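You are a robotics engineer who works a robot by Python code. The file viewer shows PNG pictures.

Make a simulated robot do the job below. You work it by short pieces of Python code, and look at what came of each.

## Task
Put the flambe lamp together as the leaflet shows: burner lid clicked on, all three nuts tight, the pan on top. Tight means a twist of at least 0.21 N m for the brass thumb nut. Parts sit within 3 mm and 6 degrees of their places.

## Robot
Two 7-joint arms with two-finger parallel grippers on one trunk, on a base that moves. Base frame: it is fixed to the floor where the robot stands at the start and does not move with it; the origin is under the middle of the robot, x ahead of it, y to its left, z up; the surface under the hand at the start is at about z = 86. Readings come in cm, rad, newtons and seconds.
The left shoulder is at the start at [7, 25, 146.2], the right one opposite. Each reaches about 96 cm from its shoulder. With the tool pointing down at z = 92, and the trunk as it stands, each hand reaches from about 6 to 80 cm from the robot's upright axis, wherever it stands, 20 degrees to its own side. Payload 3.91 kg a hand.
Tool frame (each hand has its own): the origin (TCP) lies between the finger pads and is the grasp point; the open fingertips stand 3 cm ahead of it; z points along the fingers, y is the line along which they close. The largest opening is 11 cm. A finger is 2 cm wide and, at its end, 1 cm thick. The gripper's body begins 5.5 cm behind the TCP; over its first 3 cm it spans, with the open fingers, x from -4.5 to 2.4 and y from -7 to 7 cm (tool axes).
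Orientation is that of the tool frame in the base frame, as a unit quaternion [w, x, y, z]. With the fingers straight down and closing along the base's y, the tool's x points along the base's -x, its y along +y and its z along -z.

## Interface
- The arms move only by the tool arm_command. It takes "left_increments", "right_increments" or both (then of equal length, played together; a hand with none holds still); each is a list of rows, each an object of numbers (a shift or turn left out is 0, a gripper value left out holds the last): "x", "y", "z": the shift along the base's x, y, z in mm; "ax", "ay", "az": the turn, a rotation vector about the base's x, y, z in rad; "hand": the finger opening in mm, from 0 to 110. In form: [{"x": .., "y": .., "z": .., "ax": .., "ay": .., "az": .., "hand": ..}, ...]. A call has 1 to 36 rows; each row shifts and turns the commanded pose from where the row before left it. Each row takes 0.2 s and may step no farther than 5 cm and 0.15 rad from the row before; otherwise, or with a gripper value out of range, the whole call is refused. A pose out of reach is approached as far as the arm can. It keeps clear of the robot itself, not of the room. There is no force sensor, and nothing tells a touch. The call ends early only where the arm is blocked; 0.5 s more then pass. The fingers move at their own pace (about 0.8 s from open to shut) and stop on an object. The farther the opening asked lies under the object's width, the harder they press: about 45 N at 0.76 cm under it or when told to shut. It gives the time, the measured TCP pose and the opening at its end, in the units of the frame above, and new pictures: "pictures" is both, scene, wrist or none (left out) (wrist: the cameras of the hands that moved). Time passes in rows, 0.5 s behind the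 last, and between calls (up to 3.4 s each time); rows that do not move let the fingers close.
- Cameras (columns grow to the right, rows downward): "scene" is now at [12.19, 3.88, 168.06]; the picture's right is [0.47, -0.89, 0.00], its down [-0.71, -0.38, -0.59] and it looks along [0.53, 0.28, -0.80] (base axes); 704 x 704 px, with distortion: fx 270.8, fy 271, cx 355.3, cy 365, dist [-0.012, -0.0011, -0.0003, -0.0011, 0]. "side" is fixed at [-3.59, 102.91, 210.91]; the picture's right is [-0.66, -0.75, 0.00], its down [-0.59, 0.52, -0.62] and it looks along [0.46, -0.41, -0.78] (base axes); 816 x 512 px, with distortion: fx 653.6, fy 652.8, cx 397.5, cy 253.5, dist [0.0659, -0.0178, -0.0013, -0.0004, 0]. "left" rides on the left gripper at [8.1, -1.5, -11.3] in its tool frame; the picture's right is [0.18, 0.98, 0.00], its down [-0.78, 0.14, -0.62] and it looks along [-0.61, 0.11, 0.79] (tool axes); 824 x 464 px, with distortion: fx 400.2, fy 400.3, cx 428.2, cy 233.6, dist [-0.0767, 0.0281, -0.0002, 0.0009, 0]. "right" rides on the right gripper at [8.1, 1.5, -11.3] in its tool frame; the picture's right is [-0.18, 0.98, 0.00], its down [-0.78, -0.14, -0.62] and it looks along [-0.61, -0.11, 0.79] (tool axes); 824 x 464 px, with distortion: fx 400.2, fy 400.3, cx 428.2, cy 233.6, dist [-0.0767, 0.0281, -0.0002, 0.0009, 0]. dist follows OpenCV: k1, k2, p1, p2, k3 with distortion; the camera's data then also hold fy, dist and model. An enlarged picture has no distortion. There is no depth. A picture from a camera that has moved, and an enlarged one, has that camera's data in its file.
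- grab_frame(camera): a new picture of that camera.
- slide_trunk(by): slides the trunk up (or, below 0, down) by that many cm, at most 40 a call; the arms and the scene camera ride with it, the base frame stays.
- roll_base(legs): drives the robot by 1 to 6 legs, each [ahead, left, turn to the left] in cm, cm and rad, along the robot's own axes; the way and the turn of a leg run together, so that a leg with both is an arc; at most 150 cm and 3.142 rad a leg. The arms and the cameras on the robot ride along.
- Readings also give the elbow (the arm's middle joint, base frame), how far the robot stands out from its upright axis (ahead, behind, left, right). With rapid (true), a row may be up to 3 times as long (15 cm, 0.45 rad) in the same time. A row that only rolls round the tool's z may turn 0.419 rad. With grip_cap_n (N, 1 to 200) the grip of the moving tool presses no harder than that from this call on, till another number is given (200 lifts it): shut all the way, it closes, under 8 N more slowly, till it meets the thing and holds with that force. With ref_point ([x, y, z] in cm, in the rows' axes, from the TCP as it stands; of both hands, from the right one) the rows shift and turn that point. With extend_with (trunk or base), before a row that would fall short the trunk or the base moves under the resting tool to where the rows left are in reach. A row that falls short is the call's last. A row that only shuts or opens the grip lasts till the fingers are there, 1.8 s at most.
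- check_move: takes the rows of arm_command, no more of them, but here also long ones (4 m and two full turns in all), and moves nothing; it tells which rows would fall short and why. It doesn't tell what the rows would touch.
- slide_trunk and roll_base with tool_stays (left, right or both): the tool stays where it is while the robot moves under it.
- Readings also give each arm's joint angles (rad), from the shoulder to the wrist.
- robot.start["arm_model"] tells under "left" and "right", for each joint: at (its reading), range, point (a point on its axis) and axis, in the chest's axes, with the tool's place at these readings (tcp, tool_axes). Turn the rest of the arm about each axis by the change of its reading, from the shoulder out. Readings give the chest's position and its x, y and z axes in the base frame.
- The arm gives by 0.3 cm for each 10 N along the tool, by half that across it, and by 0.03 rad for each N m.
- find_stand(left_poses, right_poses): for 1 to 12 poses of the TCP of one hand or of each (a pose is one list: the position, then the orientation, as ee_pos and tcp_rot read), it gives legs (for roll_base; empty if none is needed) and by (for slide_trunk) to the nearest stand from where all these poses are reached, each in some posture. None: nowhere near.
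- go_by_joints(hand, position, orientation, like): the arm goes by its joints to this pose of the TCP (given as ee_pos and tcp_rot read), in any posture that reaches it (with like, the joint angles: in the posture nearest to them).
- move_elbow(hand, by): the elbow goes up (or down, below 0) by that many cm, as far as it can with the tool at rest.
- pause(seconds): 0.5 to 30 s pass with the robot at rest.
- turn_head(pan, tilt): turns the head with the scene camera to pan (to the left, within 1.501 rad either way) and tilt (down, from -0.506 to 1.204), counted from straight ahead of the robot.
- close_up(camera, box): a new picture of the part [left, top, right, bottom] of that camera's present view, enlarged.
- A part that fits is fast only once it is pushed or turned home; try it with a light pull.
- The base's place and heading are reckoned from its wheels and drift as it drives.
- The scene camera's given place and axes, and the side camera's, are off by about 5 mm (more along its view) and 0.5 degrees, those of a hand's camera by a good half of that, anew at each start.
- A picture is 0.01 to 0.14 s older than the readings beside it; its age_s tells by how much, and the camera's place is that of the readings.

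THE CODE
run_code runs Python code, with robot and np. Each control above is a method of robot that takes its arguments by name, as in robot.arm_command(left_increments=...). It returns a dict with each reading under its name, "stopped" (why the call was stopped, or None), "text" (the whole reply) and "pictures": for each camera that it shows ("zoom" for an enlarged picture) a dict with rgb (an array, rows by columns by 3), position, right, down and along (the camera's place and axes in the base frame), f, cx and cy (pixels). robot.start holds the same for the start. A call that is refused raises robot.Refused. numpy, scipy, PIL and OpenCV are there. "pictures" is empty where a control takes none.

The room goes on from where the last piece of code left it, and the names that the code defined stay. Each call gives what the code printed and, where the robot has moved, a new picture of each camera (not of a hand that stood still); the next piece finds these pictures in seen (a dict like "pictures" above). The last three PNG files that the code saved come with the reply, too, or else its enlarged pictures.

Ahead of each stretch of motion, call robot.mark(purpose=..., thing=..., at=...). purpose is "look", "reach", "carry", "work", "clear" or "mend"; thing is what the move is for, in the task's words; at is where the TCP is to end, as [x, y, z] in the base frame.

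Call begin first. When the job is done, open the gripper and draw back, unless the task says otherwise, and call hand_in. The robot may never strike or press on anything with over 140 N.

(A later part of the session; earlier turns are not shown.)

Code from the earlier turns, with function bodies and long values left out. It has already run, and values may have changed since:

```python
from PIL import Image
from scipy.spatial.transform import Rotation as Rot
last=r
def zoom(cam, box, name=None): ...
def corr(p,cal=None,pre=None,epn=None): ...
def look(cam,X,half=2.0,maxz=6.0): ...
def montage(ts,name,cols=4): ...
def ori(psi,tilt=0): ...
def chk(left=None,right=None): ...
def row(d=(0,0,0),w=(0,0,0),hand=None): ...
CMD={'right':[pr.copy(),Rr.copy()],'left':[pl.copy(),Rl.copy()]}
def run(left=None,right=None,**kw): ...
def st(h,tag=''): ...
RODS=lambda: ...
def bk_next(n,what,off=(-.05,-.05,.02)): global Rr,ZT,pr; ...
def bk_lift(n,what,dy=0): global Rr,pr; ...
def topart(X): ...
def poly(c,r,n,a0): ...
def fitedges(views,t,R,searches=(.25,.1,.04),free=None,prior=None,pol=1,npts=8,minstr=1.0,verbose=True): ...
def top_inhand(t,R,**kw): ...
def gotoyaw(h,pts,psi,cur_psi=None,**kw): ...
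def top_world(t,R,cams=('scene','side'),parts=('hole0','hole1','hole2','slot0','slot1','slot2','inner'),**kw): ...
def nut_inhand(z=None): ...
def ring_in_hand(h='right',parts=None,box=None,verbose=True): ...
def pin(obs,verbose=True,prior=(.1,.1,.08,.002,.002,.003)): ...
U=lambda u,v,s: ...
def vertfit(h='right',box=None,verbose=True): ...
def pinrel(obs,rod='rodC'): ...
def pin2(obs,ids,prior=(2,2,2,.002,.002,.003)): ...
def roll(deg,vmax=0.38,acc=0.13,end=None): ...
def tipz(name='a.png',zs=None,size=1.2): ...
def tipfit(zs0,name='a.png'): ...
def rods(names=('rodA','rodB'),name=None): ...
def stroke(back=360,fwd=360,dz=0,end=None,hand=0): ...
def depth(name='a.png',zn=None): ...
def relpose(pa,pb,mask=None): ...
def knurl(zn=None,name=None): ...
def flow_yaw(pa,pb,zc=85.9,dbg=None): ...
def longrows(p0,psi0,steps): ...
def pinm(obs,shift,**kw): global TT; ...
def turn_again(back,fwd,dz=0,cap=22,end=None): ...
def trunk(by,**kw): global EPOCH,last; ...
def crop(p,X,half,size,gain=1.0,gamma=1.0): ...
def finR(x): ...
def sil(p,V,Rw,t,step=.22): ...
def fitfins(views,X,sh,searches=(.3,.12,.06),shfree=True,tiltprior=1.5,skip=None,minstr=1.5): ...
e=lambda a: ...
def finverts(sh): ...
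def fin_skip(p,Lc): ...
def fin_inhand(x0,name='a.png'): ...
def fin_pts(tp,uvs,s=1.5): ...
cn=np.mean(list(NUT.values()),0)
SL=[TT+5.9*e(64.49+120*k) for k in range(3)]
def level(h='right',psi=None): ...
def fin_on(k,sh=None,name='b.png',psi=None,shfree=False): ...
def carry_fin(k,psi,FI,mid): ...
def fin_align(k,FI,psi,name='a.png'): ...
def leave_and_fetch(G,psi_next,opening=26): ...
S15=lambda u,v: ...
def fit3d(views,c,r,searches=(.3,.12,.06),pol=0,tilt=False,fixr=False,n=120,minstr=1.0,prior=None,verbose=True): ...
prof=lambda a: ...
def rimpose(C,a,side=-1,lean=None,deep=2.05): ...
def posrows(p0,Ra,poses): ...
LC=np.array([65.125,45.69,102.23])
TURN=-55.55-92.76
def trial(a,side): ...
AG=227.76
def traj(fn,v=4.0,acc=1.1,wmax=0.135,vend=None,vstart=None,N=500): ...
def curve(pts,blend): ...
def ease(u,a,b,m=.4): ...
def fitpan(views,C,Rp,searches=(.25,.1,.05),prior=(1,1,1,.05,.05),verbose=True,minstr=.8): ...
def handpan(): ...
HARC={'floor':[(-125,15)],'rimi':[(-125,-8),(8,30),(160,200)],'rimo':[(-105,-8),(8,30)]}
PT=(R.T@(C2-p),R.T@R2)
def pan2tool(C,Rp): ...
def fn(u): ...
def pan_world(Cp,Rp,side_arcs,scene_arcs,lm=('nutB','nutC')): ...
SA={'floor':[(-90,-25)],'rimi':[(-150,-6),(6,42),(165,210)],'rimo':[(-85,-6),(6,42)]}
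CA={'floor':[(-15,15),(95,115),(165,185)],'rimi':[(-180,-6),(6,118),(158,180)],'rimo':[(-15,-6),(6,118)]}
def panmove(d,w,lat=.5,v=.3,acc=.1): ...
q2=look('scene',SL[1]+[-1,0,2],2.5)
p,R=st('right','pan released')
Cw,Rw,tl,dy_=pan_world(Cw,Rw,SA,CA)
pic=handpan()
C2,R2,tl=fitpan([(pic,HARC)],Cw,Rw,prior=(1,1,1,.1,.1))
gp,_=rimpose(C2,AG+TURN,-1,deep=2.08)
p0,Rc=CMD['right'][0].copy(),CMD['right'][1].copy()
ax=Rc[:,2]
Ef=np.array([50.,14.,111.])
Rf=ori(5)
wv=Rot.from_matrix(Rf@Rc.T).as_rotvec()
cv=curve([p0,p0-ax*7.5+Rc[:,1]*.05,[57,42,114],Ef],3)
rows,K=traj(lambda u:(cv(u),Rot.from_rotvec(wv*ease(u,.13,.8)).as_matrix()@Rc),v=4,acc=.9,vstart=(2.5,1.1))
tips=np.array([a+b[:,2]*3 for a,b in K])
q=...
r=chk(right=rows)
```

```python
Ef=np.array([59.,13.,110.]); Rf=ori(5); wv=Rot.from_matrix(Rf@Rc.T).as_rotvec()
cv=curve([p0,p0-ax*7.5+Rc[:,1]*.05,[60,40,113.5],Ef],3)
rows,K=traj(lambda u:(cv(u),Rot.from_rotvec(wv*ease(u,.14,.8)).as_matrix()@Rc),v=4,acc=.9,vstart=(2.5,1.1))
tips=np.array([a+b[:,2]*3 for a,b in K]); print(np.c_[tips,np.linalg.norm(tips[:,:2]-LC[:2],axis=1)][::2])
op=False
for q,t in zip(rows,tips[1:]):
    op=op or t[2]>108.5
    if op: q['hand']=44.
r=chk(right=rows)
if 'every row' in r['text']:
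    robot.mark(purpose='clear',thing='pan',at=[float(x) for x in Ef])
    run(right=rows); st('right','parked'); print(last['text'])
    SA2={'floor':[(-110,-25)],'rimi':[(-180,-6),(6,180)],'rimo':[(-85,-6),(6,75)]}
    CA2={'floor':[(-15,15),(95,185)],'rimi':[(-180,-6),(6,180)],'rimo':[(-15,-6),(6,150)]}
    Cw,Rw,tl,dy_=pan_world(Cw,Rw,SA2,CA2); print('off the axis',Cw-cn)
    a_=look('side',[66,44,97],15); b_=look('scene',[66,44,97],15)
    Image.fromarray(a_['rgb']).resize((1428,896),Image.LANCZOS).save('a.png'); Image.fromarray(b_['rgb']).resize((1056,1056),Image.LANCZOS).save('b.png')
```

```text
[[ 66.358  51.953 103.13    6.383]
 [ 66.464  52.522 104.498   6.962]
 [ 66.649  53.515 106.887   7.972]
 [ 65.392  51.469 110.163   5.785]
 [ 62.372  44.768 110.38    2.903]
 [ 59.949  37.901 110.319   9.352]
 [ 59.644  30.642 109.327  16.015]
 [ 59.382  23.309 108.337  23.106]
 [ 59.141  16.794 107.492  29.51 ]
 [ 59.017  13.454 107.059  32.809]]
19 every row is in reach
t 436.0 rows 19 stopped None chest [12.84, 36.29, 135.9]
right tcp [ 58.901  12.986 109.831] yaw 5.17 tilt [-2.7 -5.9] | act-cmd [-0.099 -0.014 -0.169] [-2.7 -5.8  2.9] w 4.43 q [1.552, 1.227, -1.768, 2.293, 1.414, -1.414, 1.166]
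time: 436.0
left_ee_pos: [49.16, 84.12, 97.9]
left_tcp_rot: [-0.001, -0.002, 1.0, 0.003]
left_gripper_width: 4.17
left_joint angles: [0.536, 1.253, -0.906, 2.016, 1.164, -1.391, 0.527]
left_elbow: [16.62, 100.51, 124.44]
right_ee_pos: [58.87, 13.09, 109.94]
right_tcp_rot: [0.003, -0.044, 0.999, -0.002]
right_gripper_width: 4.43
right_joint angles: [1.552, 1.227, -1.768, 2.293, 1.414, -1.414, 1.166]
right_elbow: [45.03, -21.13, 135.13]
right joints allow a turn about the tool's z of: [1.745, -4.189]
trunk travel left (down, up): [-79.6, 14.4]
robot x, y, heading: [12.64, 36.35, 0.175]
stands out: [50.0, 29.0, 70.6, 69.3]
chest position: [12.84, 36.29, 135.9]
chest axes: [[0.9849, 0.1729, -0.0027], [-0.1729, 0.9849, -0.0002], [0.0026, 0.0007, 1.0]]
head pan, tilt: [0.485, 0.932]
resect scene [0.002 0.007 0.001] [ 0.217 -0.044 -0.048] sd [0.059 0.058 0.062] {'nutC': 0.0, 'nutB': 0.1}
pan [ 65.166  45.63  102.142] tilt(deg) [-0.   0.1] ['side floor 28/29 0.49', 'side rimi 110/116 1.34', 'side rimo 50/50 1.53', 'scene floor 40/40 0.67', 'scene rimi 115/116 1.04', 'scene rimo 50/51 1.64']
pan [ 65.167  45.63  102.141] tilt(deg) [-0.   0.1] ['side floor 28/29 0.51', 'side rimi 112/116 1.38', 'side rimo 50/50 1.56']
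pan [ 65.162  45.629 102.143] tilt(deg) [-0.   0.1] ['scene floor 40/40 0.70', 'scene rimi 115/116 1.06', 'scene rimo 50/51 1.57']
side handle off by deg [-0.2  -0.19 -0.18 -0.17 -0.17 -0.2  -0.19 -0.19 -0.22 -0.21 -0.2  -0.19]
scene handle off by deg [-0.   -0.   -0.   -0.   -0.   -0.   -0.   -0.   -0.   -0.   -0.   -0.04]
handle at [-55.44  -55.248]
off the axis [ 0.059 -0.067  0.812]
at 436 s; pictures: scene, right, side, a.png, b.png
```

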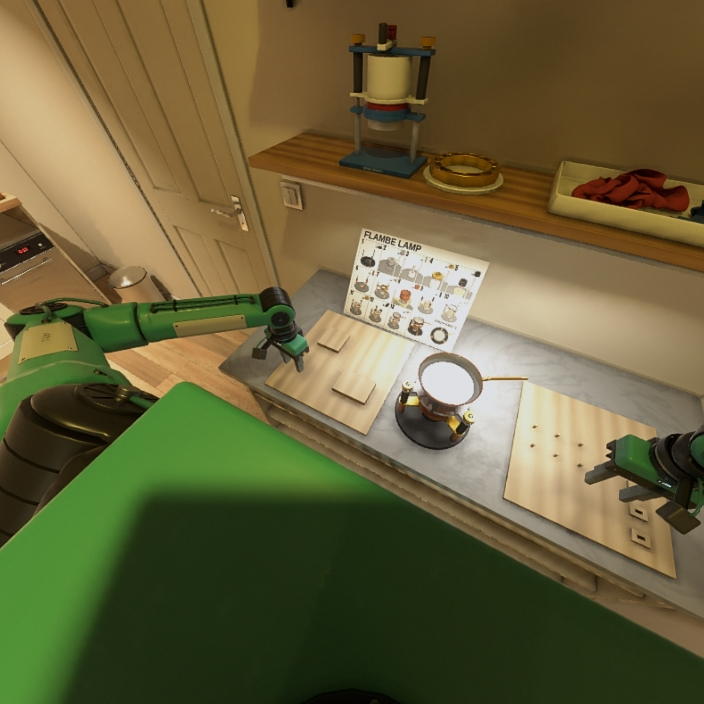

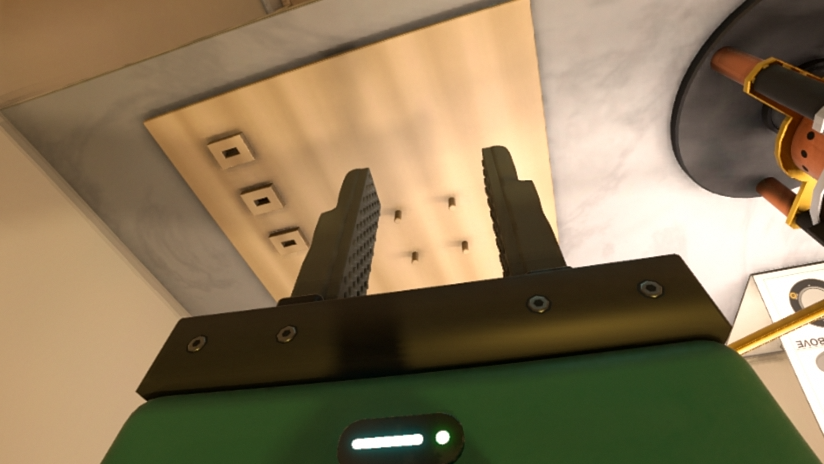

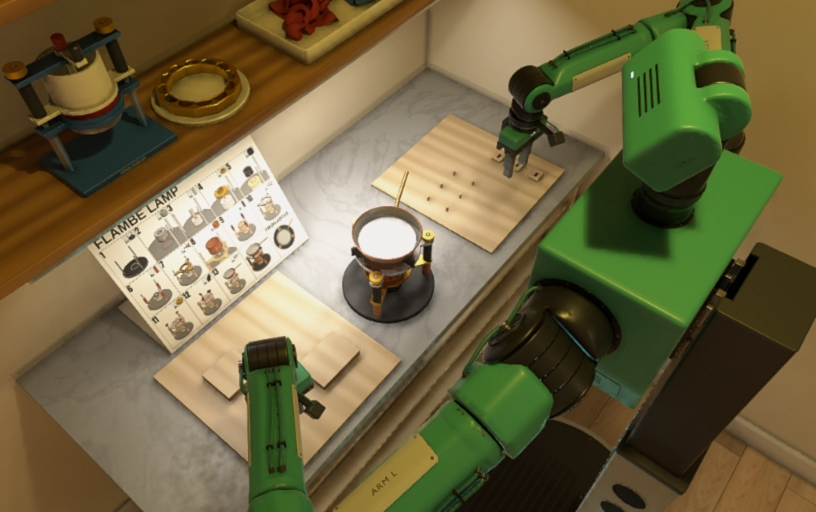

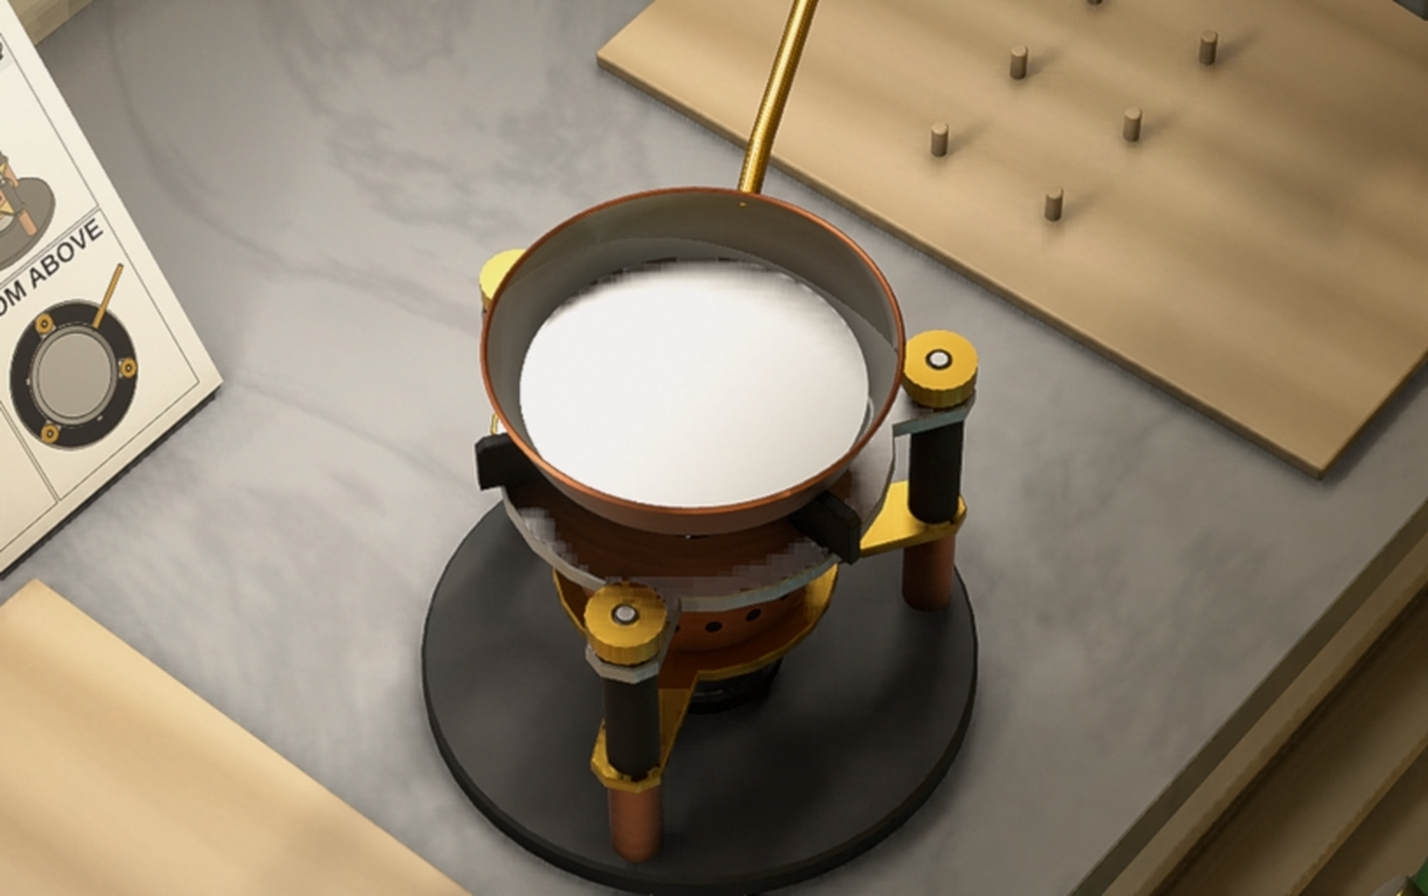

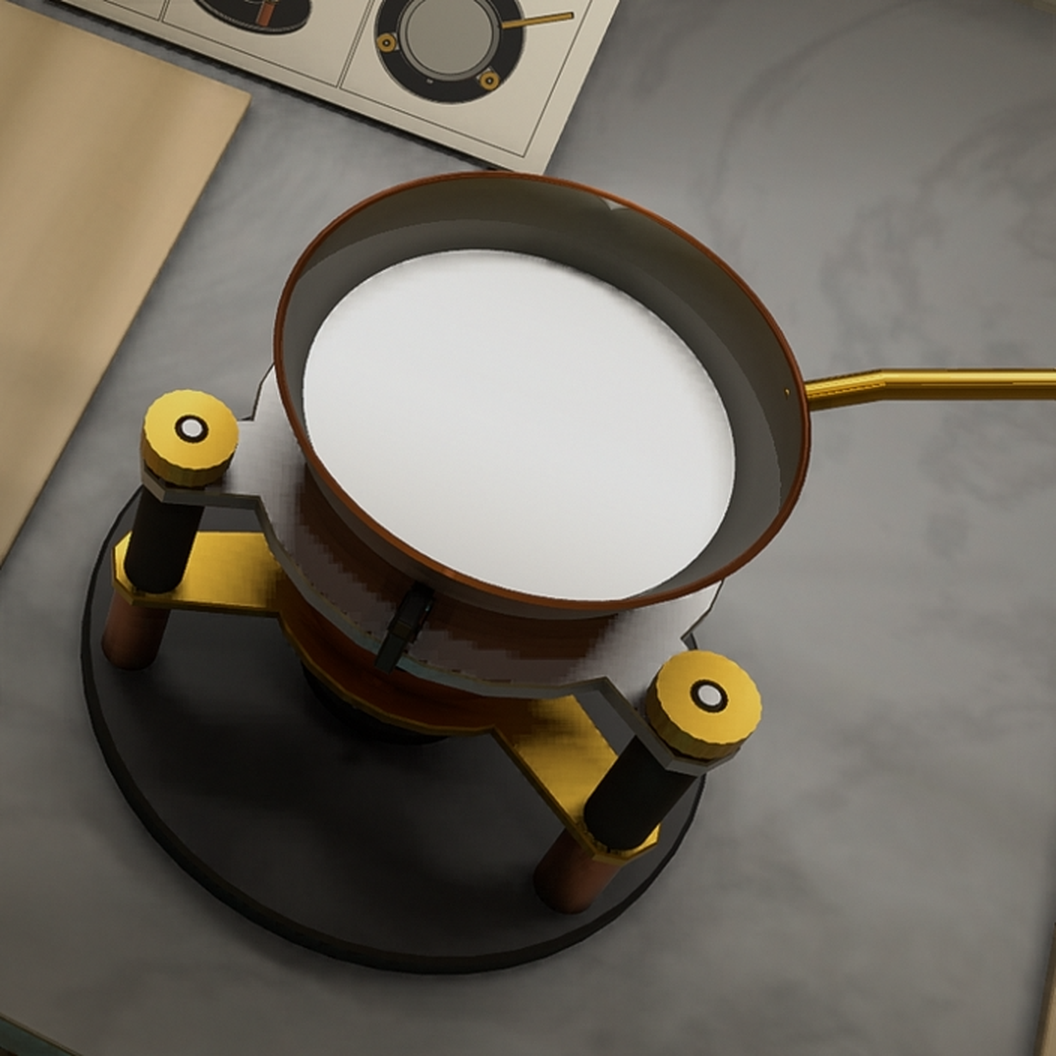

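Request:
hand_in()

```text
Handed in.
```

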